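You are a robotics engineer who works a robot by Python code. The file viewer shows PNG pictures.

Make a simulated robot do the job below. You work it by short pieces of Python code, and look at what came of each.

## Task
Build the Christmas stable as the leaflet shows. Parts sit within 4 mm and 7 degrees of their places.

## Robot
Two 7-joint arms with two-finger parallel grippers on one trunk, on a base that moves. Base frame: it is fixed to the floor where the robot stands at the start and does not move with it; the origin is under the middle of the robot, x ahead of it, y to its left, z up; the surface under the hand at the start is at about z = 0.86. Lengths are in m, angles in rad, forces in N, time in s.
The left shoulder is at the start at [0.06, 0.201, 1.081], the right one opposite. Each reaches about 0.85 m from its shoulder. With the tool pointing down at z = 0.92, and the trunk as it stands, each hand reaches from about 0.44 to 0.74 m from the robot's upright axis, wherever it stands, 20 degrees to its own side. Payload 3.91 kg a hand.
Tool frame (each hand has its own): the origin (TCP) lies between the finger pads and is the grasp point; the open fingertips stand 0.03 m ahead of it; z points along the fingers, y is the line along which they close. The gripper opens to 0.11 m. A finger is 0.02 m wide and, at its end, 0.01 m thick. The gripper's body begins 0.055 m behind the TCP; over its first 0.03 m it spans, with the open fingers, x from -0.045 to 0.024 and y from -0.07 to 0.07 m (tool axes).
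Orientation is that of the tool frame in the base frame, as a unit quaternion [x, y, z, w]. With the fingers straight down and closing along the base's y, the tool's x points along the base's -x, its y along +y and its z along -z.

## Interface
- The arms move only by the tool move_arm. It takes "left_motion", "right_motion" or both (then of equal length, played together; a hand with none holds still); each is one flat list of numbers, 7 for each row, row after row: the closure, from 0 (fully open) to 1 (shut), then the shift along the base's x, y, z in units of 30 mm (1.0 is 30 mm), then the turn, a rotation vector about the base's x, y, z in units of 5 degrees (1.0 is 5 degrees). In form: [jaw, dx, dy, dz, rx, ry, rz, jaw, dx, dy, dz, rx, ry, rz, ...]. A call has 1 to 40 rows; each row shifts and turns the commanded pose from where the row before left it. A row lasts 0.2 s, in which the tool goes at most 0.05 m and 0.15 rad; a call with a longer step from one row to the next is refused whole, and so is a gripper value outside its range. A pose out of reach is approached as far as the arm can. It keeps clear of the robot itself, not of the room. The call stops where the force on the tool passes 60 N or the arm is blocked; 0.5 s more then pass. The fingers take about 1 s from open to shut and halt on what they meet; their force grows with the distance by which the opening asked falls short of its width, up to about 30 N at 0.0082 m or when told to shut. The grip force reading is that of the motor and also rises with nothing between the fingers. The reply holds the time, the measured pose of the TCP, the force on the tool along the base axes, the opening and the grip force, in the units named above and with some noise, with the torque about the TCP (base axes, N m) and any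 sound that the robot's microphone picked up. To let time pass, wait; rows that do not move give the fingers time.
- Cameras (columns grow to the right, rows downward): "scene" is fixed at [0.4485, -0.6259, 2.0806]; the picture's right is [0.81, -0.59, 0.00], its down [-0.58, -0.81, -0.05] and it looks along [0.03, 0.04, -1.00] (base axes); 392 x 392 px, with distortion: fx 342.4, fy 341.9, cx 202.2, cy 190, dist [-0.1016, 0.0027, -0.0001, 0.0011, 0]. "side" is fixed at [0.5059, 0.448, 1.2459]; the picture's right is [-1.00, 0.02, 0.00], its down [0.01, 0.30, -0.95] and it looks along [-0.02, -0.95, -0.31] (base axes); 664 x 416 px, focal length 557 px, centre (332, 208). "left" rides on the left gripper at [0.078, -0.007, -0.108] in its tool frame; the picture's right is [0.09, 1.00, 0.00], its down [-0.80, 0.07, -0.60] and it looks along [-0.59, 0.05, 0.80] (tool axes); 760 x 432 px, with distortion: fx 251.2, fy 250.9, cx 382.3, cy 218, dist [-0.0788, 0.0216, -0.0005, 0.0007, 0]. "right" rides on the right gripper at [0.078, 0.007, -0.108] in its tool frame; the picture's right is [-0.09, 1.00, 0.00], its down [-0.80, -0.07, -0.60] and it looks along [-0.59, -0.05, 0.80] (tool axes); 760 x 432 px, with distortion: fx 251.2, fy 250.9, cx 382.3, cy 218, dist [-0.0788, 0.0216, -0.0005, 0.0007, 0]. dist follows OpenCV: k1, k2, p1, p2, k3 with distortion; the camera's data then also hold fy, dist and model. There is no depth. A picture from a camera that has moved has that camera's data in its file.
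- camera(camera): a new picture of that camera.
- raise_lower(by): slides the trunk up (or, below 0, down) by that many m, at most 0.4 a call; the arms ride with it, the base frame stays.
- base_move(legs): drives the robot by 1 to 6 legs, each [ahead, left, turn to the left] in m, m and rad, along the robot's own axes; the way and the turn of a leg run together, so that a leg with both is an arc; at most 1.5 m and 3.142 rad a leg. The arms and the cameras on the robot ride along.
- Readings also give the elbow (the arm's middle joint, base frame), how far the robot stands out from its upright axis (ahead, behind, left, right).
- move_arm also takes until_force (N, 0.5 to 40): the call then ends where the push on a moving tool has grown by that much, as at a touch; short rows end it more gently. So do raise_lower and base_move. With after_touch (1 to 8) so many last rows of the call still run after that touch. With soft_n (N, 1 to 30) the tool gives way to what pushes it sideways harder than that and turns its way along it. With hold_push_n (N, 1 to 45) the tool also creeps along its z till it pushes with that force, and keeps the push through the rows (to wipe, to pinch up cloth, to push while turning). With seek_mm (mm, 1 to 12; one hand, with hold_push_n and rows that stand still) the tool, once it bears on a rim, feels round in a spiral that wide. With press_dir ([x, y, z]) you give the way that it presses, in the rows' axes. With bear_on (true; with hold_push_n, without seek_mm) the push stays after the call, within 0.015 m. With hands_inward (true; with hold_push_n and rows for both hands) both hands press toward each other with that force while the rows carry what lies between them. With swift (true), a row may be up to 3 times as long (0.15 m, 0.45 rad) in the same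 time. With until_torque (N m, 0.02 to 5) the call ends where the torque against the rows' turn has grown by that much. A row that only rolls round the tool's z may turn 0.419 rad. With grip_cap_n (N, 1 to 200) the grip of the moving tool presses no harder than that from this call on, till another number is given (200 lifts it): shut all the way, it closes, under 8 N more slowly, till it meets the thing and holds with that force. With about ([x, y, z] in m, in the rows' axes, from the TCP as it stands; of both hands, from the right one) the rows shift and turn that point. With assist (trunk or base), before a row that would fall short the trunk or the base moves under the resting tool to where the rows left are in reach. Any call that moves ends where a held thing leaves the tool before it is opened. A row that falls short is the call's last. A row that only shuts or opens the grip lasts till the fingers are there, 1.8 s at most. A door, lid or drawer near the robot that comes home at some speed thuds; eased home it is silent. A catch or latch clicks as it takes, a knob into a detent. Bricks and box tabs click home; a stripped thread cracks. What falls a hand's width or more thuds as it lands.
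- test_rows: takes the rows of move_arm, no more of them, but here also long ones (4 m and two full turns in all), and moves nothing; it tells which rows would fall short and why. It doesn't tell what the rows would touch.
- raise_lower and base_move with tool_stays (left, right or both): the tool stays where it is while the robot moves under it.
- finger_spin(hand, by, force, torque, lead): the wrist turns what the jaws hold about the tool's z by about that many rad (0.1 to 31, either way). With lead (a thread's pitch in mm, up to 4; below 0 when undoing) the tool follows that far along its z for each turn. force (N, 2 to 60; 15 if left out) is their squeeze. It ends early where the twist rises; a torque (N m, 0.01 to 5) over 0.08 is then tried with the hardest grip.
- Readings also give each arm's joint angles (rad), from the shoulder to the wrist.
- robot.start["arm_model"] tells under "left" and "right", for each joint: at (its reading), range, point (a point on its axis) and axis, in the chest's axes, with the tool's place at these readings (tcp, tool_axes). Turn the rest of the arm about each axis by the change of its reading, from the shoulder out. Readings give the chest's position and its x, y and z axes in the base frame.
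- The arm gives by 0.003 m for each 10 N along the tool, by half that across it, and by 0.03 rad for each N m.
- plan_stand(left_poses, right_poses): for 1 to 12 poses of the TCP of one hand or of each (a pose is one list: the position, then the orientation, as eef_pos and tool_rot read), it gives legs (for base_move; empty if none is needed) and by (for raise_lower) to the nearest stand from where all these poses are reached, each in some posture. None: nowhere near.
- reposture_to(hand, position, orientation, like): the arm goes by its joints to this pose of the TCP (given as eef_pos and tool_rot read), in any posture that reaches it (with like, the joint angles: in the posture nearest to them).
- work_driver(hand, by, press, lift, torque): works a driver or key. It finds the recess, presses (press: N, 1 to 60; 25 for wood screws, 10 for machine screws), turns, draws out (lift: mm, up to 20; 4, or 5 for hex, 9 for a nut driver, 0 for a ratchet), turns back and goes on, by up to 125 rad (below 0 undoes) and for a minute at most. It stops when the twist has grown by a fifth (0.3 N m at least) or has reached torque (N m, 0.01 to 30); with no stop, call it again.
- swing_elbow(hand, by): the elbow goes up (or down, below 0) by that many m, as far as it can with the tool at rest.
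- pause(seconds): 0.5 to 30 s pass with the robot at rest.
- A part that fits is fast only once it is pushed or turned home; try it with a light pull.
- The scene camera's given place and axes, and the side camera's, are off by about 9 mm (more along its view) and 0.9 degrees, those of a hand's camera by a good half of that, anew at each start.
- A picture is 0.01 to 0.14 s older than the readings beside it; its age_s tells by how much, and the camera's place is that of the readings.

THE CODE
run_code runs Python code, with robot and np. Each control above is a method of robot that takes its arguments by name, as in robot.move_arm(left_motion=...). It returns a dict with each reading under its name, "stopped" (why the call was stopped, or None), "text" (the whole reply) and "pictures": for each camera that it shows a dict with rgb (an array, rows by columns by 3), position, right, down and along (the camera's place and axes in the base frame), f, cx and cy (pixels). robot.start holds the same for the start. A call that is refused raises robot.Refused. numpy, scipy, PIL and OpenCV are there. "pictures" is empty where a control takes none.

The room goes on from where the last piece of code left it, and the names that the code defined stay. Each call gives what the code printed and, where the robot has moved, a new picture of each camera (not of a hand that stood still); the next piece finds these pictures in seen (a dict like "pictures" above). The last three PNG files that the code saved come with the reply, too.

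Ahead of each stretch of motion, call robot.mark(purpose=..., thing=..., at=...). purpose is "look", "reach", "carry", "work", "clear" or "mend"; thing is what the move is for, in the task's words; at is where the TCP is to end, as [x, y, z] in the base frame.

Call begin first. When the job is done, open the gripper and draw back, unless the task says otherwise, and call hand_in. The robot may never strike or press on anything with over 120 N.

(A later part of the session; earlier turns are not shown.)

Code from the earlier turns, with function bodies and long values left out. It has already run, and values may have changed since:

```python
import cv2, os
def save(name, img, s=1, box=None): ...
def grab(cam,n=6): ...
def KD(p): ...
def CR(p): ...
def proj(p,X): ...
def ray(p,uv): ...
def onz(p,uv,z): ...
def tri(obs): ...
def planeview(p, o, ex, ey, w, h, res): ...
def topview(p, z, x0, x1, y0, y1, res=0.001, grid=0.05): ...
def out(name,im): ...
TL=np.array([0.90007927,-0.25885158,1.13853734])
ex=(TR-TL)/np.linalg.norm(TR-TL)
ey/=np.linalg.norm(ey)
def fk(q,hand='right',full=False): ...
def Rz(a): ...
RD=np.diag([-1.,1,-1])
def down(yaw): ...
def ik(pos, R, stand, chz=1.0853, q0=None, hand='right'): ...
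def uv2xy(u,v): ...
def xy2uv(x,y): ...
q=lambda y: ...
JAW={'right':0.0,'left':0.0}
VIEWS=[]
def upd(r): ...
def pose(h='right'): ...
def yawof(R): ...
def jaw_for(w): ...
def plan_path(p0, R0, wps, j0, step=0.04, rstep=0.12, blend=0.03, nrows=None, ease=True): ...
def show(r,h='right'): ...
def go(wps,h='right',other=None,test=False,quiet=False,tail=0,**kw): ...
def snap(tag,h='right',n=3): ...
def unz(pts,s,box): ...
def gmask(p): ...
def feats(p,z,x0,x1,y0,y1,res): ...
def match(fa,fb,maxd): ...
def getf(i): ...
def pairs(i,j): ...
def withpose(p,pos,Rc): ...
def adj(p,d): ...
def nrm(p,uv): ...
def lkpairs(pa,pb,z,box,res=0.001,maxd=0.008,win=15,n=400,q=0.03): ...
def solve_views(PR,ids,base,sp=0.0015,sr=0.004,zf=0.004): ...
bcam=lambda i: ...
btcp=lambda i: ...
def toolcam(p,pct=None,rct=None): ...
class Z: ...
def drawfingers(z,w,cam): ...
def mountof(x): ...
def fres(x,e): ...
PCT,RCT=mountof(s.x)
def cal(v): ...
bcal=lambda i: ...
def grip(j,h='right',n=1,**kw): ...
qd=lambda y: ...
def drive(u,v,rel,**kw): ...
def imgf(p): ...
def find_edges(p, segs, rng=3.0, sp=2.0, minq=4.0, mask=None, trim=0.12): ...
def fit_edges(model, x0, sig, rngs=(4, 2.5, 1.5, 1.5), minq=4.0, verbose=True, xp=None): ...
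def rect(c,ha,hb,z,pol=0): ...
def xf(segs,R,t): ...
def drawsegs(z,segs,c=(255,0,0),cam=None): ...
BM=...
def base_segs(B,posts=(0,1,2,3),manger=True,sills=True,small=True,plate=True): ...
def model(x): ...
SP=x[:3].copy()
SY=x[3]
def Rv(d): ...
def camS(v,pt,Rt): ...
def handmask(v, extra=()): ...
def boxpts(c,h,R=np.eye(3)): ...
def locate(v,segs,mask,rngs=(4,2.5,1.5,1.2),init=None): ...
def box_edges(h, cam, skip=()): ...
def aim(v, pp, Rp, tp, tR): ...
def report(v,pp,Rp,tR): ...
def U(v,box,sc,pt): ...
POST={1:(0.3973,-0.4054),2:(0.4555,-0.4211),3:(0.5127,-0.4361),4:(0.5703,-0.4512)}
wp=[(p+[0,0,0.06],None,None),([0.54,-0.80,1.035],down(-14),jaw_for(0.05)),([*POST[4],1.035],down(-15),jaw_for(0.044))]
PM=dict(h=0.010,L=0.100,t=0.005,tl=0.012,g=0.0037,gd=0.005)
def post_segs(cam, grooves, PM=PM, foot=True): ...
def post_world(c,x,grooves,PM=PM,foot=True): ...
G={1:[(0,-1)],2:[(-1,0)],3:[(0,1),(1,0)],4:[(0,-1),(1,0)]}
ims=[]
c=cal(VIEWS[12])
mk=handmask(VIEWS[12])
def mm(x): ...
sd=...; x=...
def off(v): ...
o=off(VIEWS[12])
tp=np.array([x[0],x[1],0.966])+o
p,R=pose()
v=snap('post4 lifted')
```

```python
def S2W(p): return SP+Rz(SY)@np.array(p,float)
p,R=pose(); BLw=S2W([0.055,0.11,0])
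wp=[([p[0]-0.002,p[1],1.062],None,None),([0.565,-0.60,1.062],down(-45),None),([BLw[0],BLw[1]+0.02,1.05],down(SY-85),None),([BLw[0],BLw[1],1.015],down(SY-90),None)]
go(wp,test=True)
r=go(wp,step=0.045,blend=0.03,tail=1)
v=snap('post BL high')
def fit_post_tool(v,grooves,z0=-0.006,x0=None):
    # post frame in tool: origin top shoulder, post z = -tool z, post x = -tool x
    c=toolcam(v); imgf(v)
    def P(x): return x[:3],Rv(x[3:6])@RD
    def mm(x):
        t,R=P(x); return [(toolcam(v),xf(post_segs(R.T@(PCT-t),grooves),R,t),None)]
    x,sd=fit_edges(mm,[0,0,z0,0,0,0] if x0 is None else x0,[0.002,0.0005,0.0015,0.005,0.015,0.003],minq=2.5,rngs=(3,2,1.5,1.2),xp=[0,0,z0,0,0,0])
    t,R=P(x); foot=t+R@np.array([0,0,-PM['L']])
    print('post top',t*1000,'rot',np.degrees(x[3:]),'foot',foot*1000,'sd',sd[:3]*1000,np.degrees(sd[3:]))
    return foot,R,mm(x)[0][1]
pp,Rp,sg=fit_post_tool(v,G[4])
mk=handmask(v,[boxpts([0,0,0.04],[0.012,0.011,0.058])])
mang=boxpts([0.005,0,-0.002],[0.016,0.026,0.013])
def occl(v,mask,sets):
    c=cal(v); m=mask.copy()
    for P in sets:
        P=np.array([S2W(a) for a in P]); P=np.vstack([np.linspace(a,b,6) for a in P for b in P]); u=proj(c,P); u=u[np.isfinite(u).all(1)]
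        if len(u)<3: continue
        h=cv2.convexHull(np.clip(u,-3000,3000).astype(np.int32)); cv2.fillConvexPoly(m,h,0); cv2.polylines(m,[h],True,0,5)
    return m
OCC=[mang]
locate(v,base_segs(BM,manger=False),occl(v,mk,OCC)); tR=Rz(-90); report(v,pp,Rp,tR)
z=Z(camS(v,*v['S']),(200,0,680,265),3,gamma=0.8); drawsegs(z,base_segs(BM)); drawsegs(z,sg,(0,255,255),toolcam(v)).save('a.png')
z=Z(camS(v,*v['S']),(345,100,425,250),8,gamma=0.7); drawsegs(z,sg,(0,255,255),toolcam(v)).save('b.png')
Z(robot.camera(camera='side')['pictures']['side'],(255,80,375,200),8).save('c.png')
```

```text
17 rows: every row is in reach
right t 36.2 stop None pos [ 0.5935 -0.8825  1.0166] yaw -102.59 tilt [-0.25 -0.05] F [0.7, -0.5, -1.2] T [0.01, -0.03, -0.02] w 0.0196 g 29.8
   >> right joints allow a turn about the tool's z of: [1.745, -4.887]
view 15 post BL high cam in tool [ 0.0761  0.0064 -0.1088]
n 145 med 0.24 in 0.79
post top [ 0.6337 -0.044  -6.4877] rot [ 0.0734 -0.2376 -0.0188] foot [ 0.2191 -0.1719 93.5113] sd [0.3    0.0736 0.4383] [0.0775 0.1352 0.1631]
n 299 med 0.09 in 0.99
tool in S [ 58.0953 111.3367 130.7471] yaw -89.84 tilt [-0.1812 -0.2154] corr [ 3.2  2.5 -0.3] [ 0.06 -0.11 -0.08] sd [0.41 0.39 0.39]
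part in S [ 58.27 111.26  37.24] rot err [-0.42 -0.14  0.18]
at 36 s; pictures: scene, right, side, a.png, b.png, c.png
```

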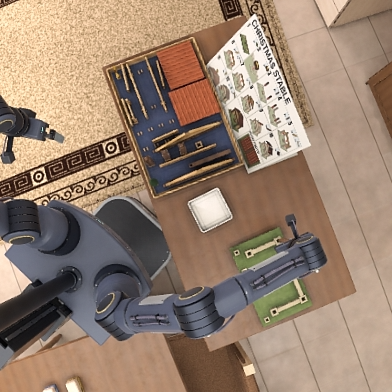

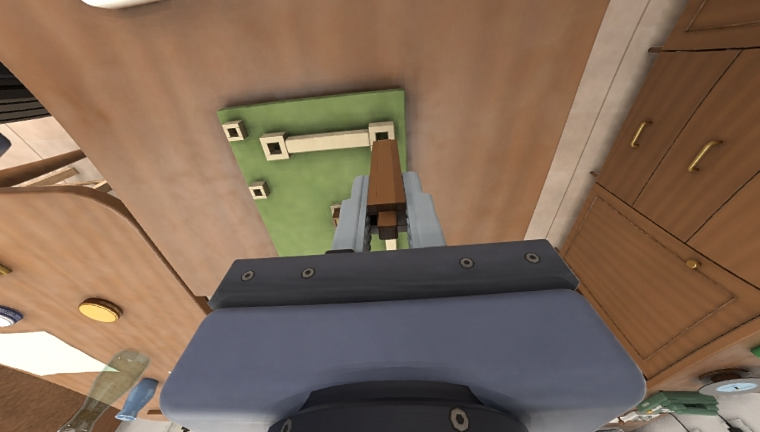

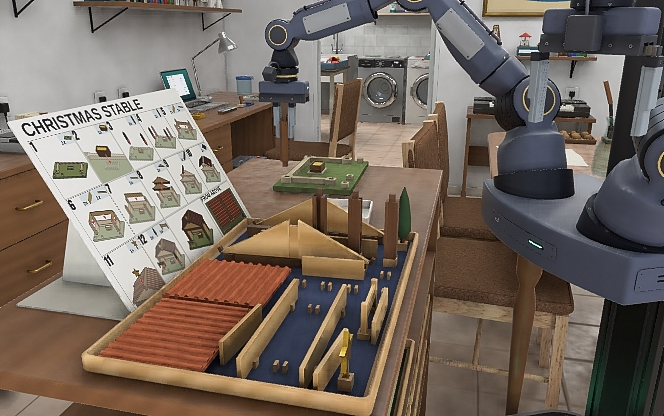

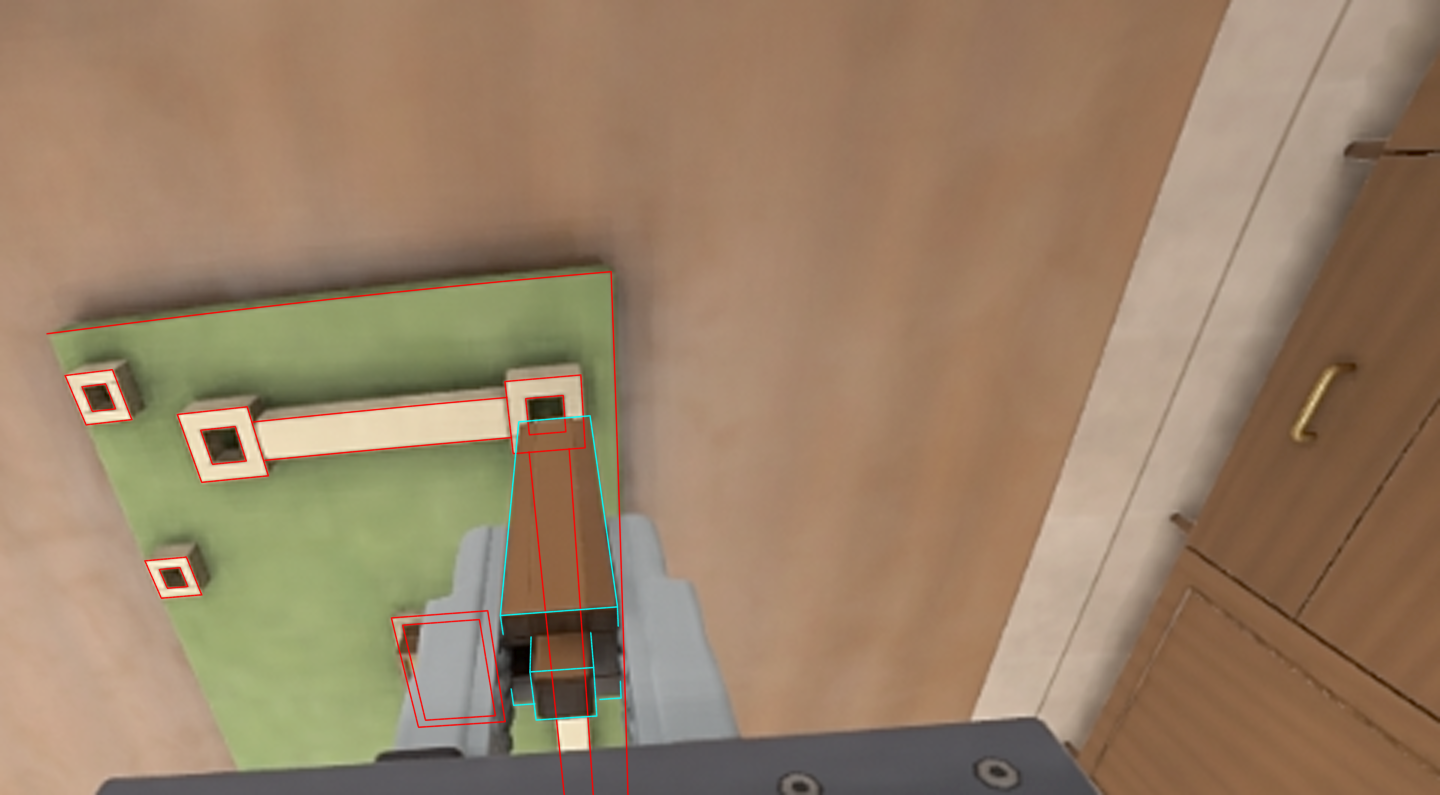

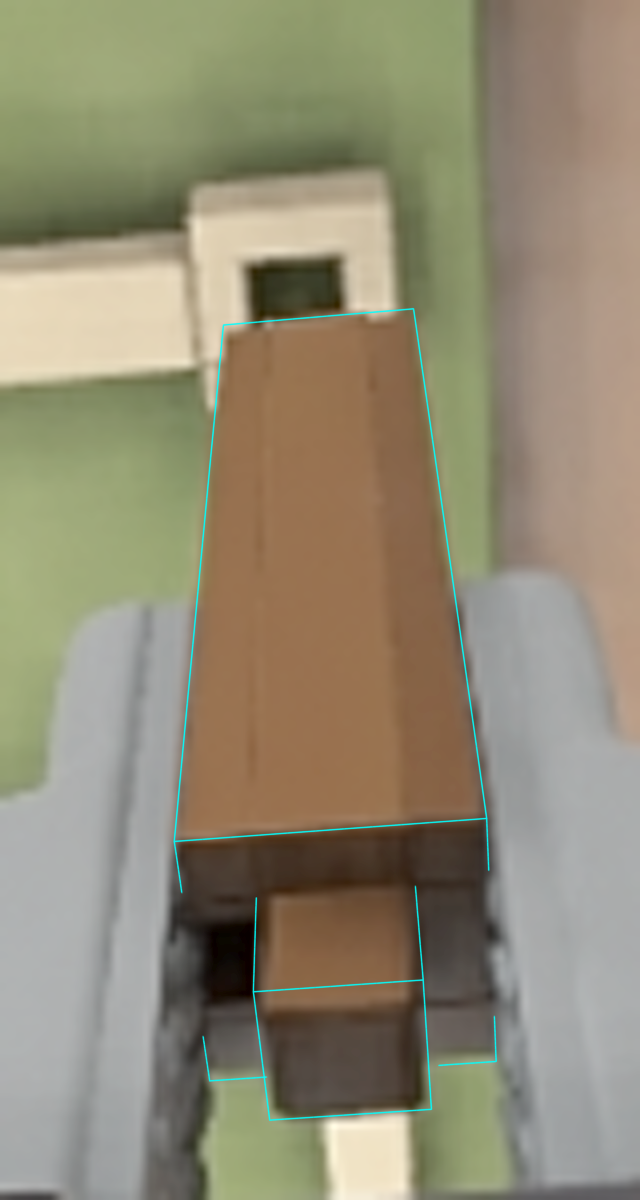

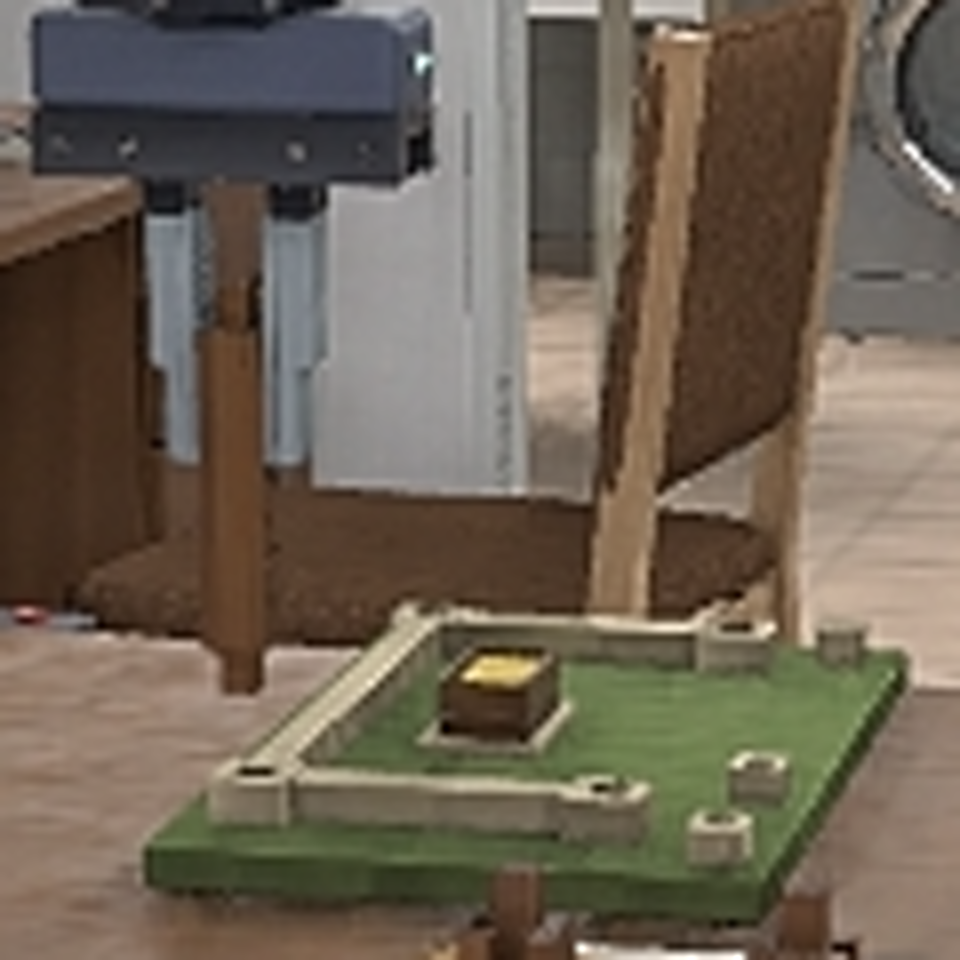

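```python
c=toolcam(v)
def mm(x):
    P_=dict(PM,t=x[6],tl=x[7]); t,R=x[:3],Rv(x[3:6])@RD
    return [(c,xf(post_segs(R.T@(PCT-t),G[4],P_),R,t),None)]
x,sd=fit_edges(mm,[0.0006,0,-0.0065,0,0,0,0.0048,0.012],[0.002,0.0005,0.0015,0.005,0.015,0.003,0.001,0.002],minq=2.5,rngs=(2,1.5,1.2,1.2)); print(x*1000,sd*1000)
PM.update(t=x[6],tl=x[7])
pp,Rp,sg=fit_post_tool(v,G[4])
p1,R1=aim(v,pp,Rp,[0.055,0.11,0.015],tR)
r=go([(p1+[0,0,0.008],R1,None),(p1,R1,None)],step=0.012,tail=2)
v=snap('post BL hover')
locate(v,base_segs(BM,manger=False),occl(v,mk,OCC),init=VIEWS[-2]['dS']); report(v,pp,Rp,tR)
z=Z(camS(v,*v['S']),(345,100,425,250),8,gamma=0.7); drawsegs(z,base_segs(BM)); drawsegs(z,sg,(0,255,255),toolcam(v)).save('b.png')
```

```text
n 153 med 0.23 in 0.86
[ 0.7712 -0.03   -6.6151  1.3871 -5.0664 -0.4951  4.6059 11.3307] [0.3799 0.0593 0.6047 1.1684 2.6098 2.8428 0.0641 0.2034]
n 153 med 0.22 in 0.86
post top [ 0.6792 -0.0404 -6.4729] rot [ 0.0742 -0.2597 -0.0283] foot [ 0.2259 -0.1697 93.526 ] sd [0.3036 0.058  0.4469] [0.0671 0.1358 0.1629]
right t 37.5 stop None pos [ 0.5898 -0.8844  0.9931] yaw -103.07 tilt [ 0.29 -0.36] F [0.04, 0.02, -0.26] T [0.02, 0.02, 0.02] w 0.0196 g 30.1
   >> right joints allow a turn about the tool's z of: [1.92, -4.887]
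view 16 post BL hover cam in tool [ 0.0772  0.0069 -0.1075]
n 293 med 0.09 in 0.99
tool in S [ 55.1084 109.4452 107.5558] yaw -90.39 tilt [ 0.3335 -0.3076] corr [3.2 2.8 0.6] [ 0.01 -0.05 -0.11] sd [0.34 0.32 0.37]
part in S [ 55.44 110.22  14.03] rot err [ 0.08 -0.23 -0.36]
at 38 s; pictures: scene, right, side, b.png
```

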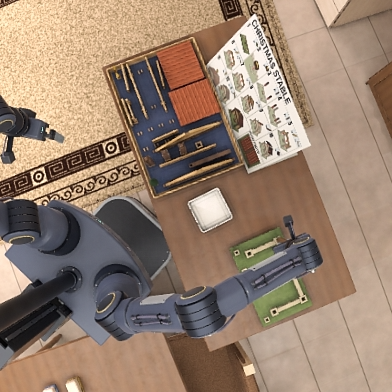

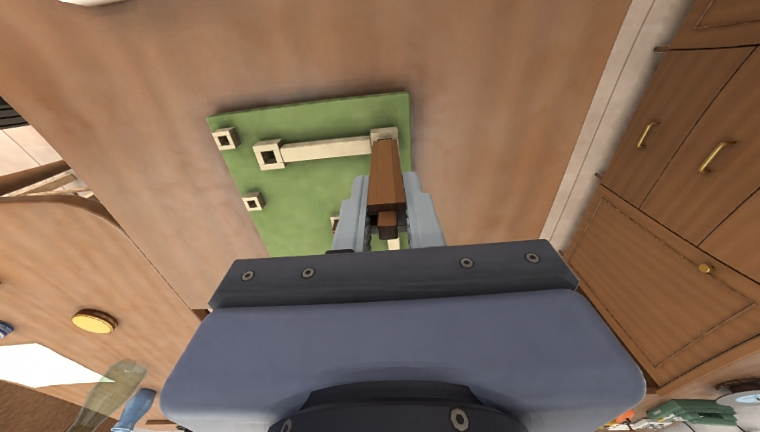

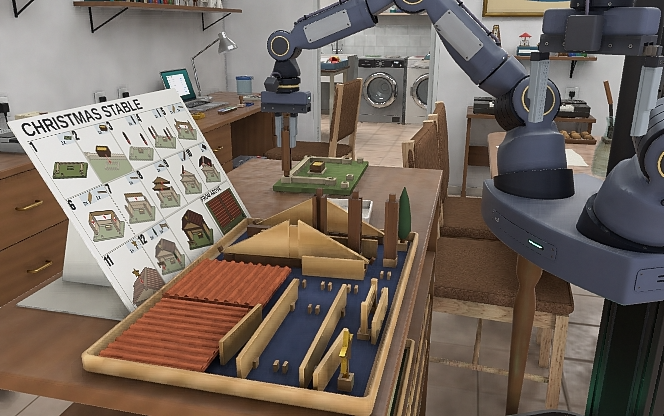

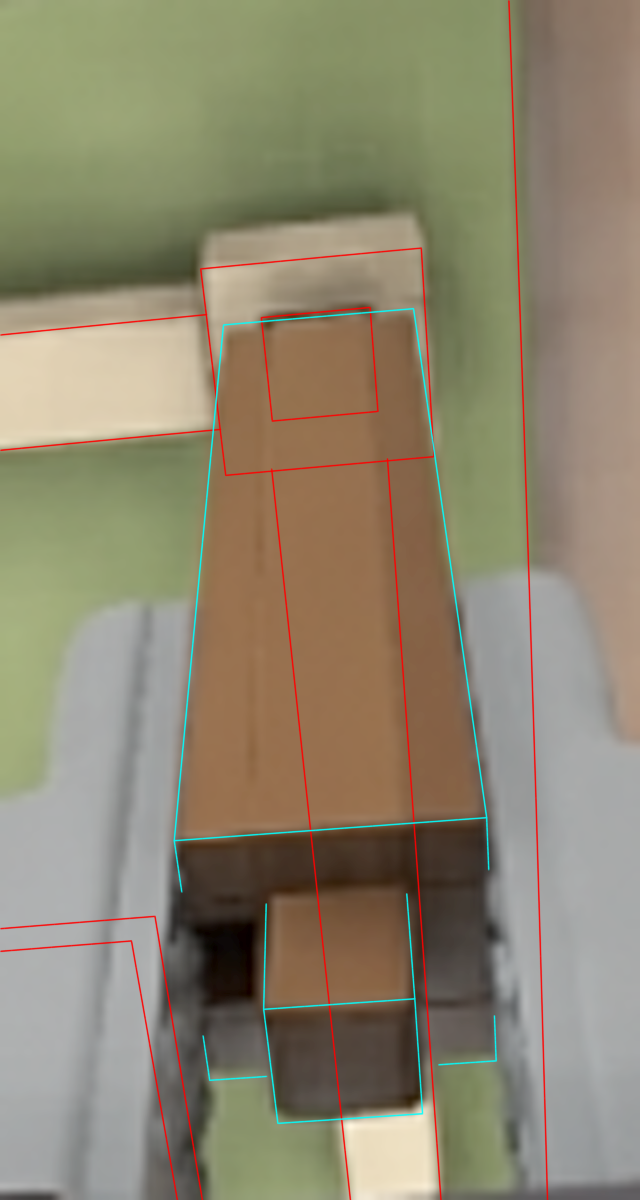

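```python
def lower(dz,dxy=(0,0),f=5,step=0.003,h='right',**kw):
    # straight down with a small sideways correction (given in S) in the first row
    p,R=pose(h); d=Rz(SY)@np.array([dxy[0],dxy[1],0])
    n=int(np.ceil(dz/step)); rows=[]
    if np.linalg.norm(d)>1e-5: rows.append([JAW[h],d[0]/0.03,d[1]/0.03,-0.0005/0.03,0,0,0])
    rows+=[[JAW[h],0,0,-dz/n/0.03,0,0,0]]*n
    r=upd(robot.move_arm(**{h+'_motion':[float(a) for b in rows for a in b]},until_force=f,**kw)); show(r,h); print('sank %.1f mm'%((p[2]-pose(h)[0][2])*1000)); return r
r=lower(0.019,(-0.0003,-0.0001),f=6)
v=snap('post BL down')
locate(v,base_segs(BM,manger=False),occl(v,mk,OCC),init=VIEWS[-2]['dS']); report(v,pp,Rp,tR)
z=Z(camS(v,*v['S']),(345,100,425,250),8,gamma=0.7); drawsegs(z,sg,(0,255,255),toolcam(v)).save('b.png')
Z(robot.camera(camera='side')['pictures']['side'],(255,100,375,200),8).save('c.png')
```

```text
right t 40.0 stop stopped in row 8 (right hand): the force on the tool changed by as much as was asked; the commanded pose now lies on the row's line, as far along as the tool got pos [ 0.5903 -0.8857  0.9769] yaw -103.07 tilt [ 0.39 -0.13] F [0.3, -0.1, -0.7] T [0.03, -0.01, 0.0] w 0.0196 g 29.9
   >> right joints allow a turn about the tool's z of: [1.92, -4.887]
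   >> stopped in row 8 (right hand): the force on the tool changed by as much as was asked; the commanded pose now lies on the row's line, as far along as the tool got
sank 16.2 mm
view 17 post BL down cam in tool [ 0.0788  0.0065 -0.1082]
n 294 med 0.09 in 1.00
tool in S [ 55.3116 108.5116  91.6749] yaw -90.44 tilt [ 0.3821 -0.0914] corr [2.9 2.3 0.6] [-0.   -0.06 -0.13] sd [0.28 0.27 0.34]
part in S [ 55.29 109.36  -1.85] rot err [ 0.12 -0.01 -0.42]
at 40 s; pictures: scene, right, side, b.png, c.png
```

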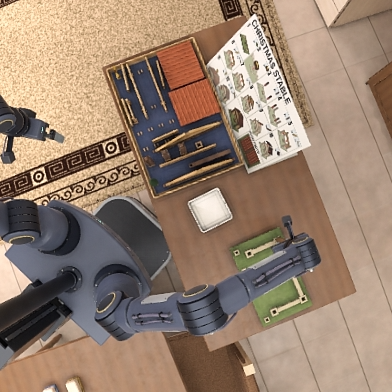

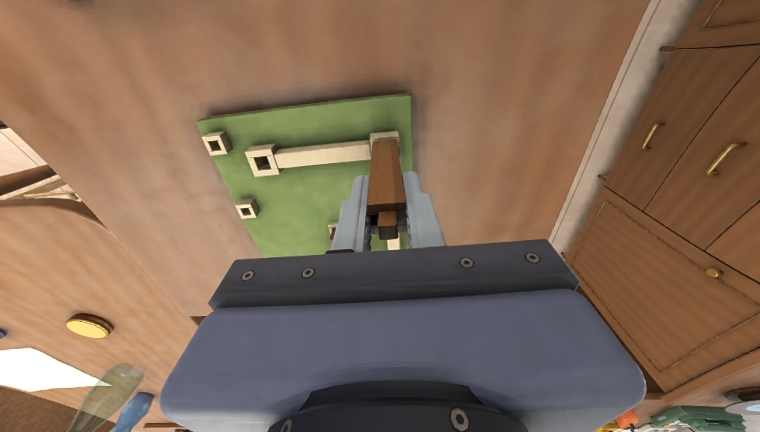

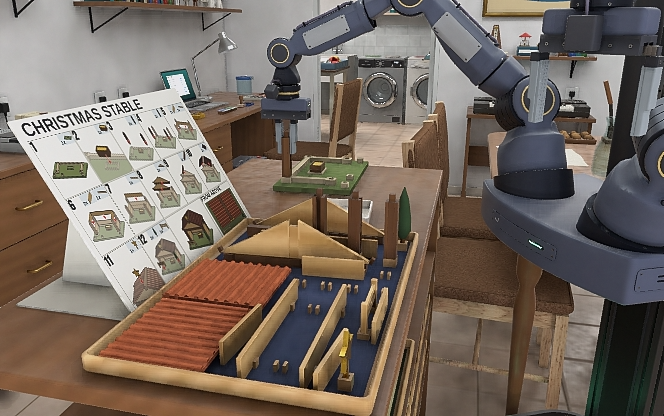

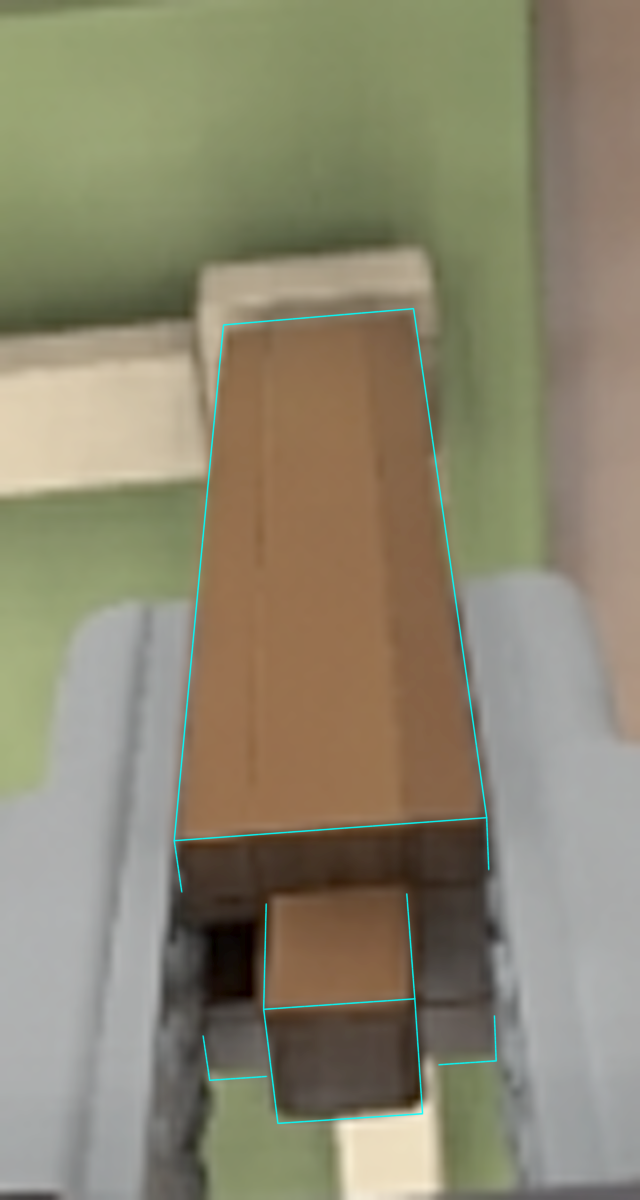

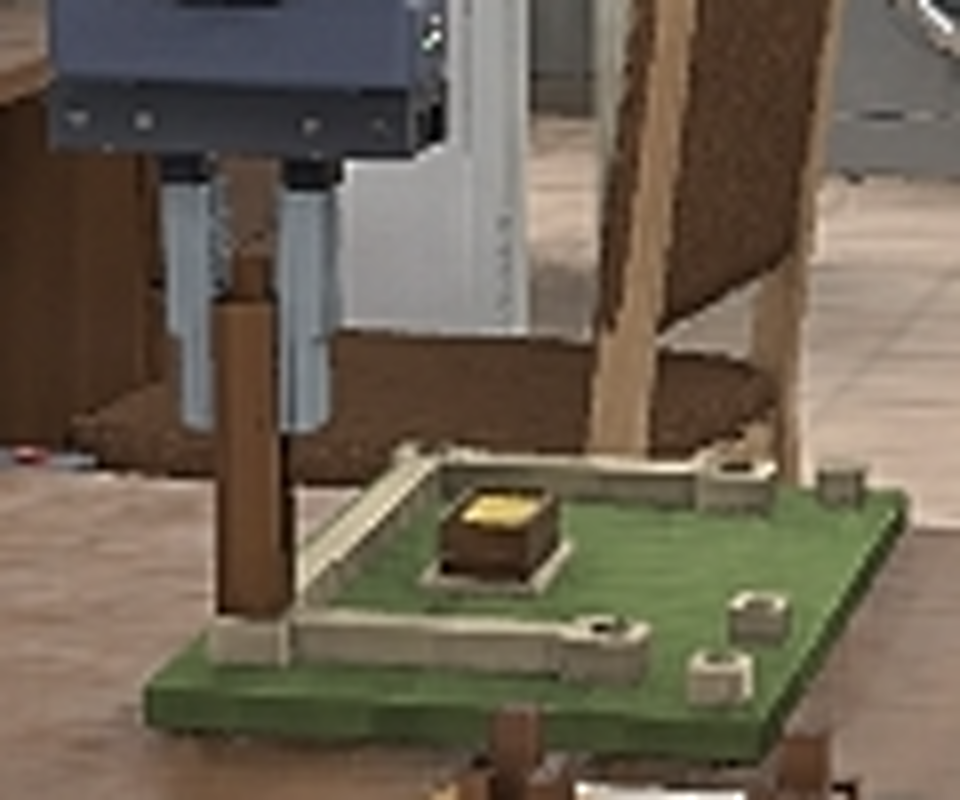

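```python
PM['L']=0.0982
def postbox(a,b): return boxpts([a,b,0.055],[0.011,0.011,0.056])
OCC.append(postbox(0.055,0.11))
def rotg(gs,deg): return [tuple(int(round(t)) for t in (Rz(deg)@np.array([*g,0]))[:2]) for g in gs]
def fit_post_tray(v,k,yaw=-15.1):
    c=cal(v); imgf(c); mk=handmask(v)
    mm=lambda x:[(c,post_world(c,x,G[k]),mk)]
    x,sd=fit_edges(mm,[*POST[k],0.972,yaw,0,0],[0.003,0.003,0.0007,1.5,0.01,0.01],minq=2,rngs=(5,3,2,1.5,1.2)); print(x,sd[:3]*1000)
    u=proj(c,x[:3]).astype(int); drawsegs(Z(c,(u[0]-60,max(0,u[1]-80),u[0]+60,u[1]+50),7,gamma=0.7),mm(x)[0][1]).save('a.png')
    return x
p,R=pose()
robot.mark(purpose='clear',thing='back left post',at=[float(p[0]),float(p[1]),1.04])
grip(jaw_for(0.042))
wp=[([p[0],p[1],1.05],None,None),([POST[3][0],POST[3][1]-0.02,1.04],down(-105.1),None),([*POST[3],1.03],down(-105.1),None)]
go(wp,test=True)
robot.mark(purpose='reach',thing='back right post',at=[*POST[3],0.966])
r=go(wp,step=0.045,blend=0.025,tail=1)
v=snap('above post3')
x=fit_post_tray(v,3)
save('b.png',v['rgb'],2,(0,0,760,432))
```

```text
right t 41.0 stop None pos [ 0.5907 -0.8842  0.9769] yaw -103.07 tilt [ 0.48 -0.06] F [0.17, -0.07, -0.07] T [-0.01, -0.01, -0.03] w 0.0416 g 0.1
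   >> right joints allow a turn about the tool's z of: [1.92, -4.887]
15 rows: every row is in reach
right t 44.9 stop None pos [ 0.512  -0.4344  1.0306] yaw -105.28 tilt [-0.11 -0.23] F [-0.6, -0.7, 0.9] T [0.01, 0.02, 0.0] w 0.0416 g 0.1
   >> right joints allow a turn about the tool's z of: [0.873, -5.934]
view 18 above post3 cam in tool [ 0.0749  0.0071 -0.1081]
n 91 med 0.19 in 0.88
[  0.5091  -0.4365   0.9724 -15.2641   0.0382  -0.0046] [0.1291 0.2731 0.5746]
at 45 s; pictures: scene, right, side, a.png, b.png
```

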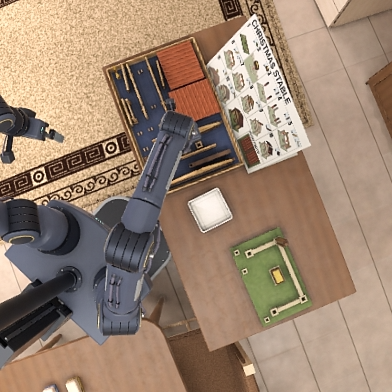

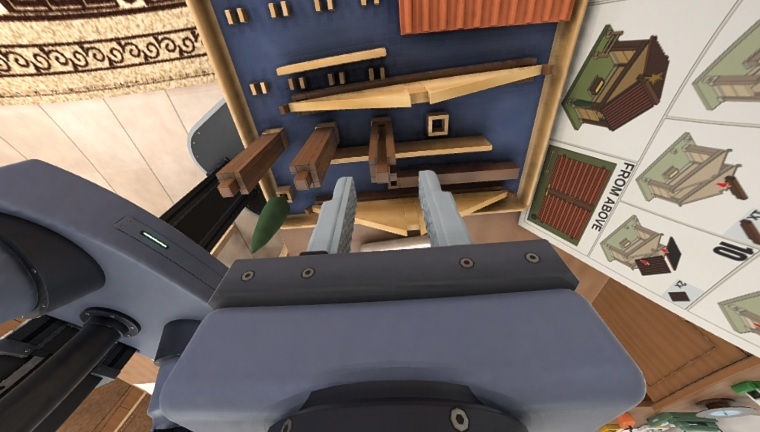

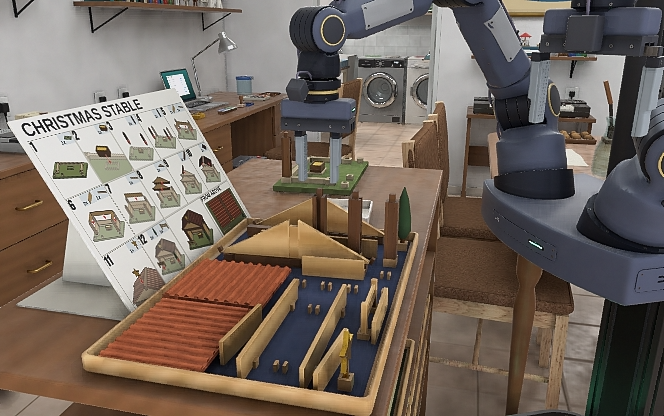

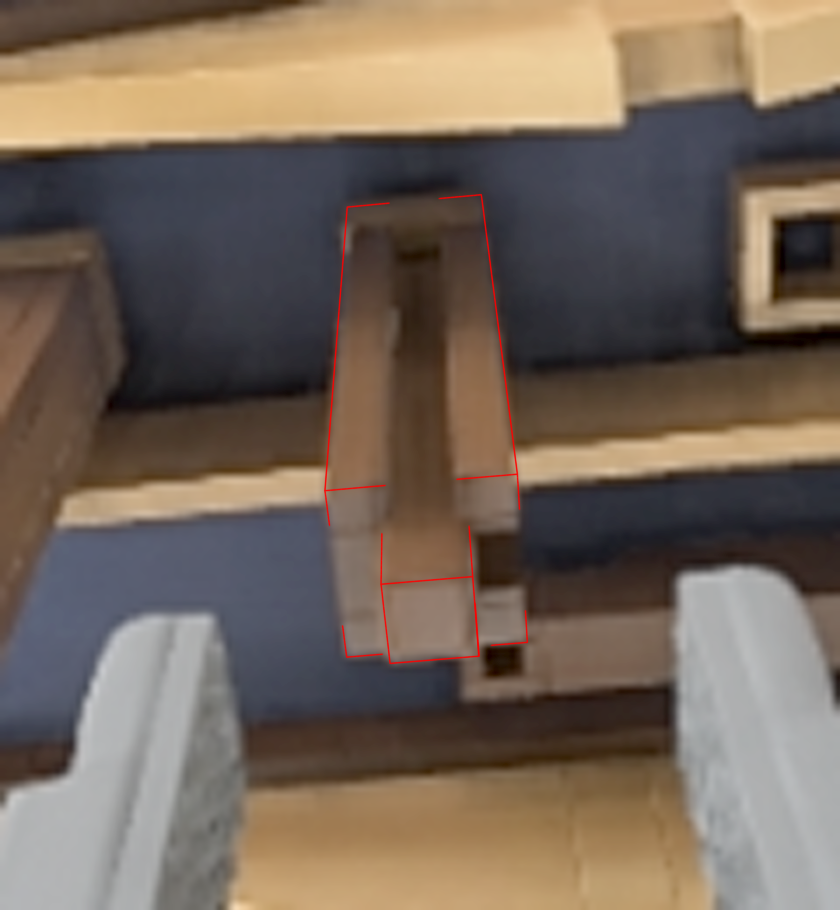

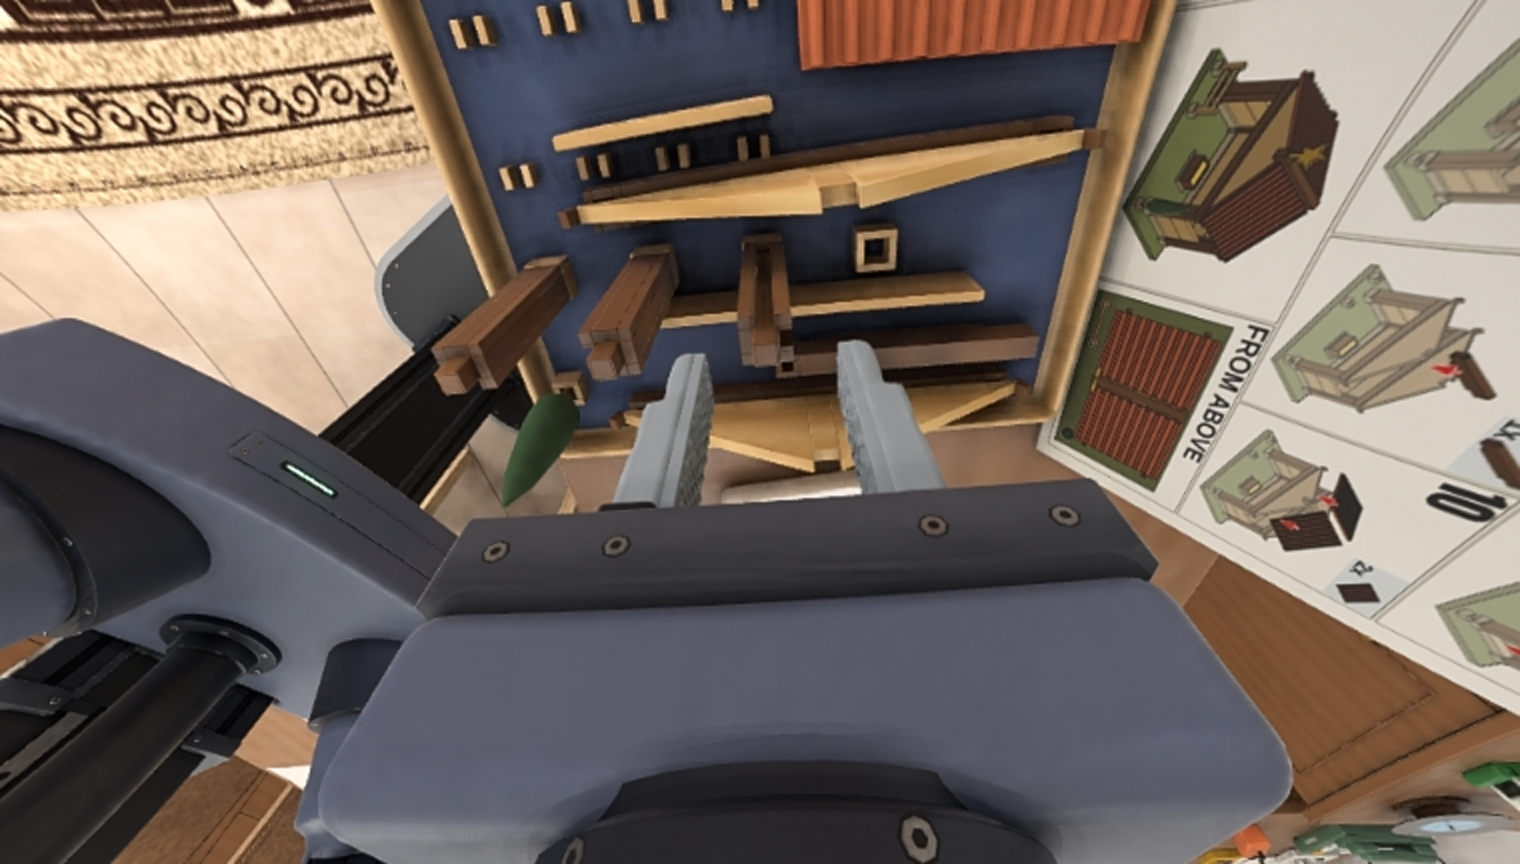

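```python
TLs=TL+np.array([0,-0.012,0])
out('a.png',planeview(cal(VIEWS[18]),TLs+0.2*ex+0.08*ey,ex,ey,0.25,0.25,0.0002))
out('b.png',planeview(cal(VIEWS[5]),TLs+0.2*ex+0.08*ey,ex,ey,0.25,0.25,0.0002))
o=off(VIEWS[18]); tp=np.array([x[0],x[1],0.966])+o
r=go([(tp+[0,0,0.03],down(-105.1),None),(tp,down(-105.1),None)],step=0.03,tail=1)
grip(1.0)
v=snap('post3 gripped')
Z(v,(300,80,470,265),6,gamma=0.7).save('c.png')
```

```text
right t 46.4 stop None pos [ 0.5102 -0.4372  0.9649] yaw -104.70 tilt [0.04 0.32] F [0.2, -0.2, -1.3] T [-0.01, 0.0, -0.04] w 0.0416 g 0.1
   >> right joints allow a turn about the tool's z of: [1.047, -5.934]
right t 47.6 stop None pos [ 0.5102 -0.4373  0.9661] yaw -104.79 tilt [0.04 0.32] F [-0.3, -0.11, 0.6] T [-0.03, -0.02, -0.03] w 0.0198 g 29.8
   >> right joints allow a turn about the tool's z of: [1.047, -5.934]
view 19 post3 gripped cam in tool [ 0.0773  0.0064 -0.1074]
at 48 s; pictures: scene, right, side, a.png, b.png, c.png
```

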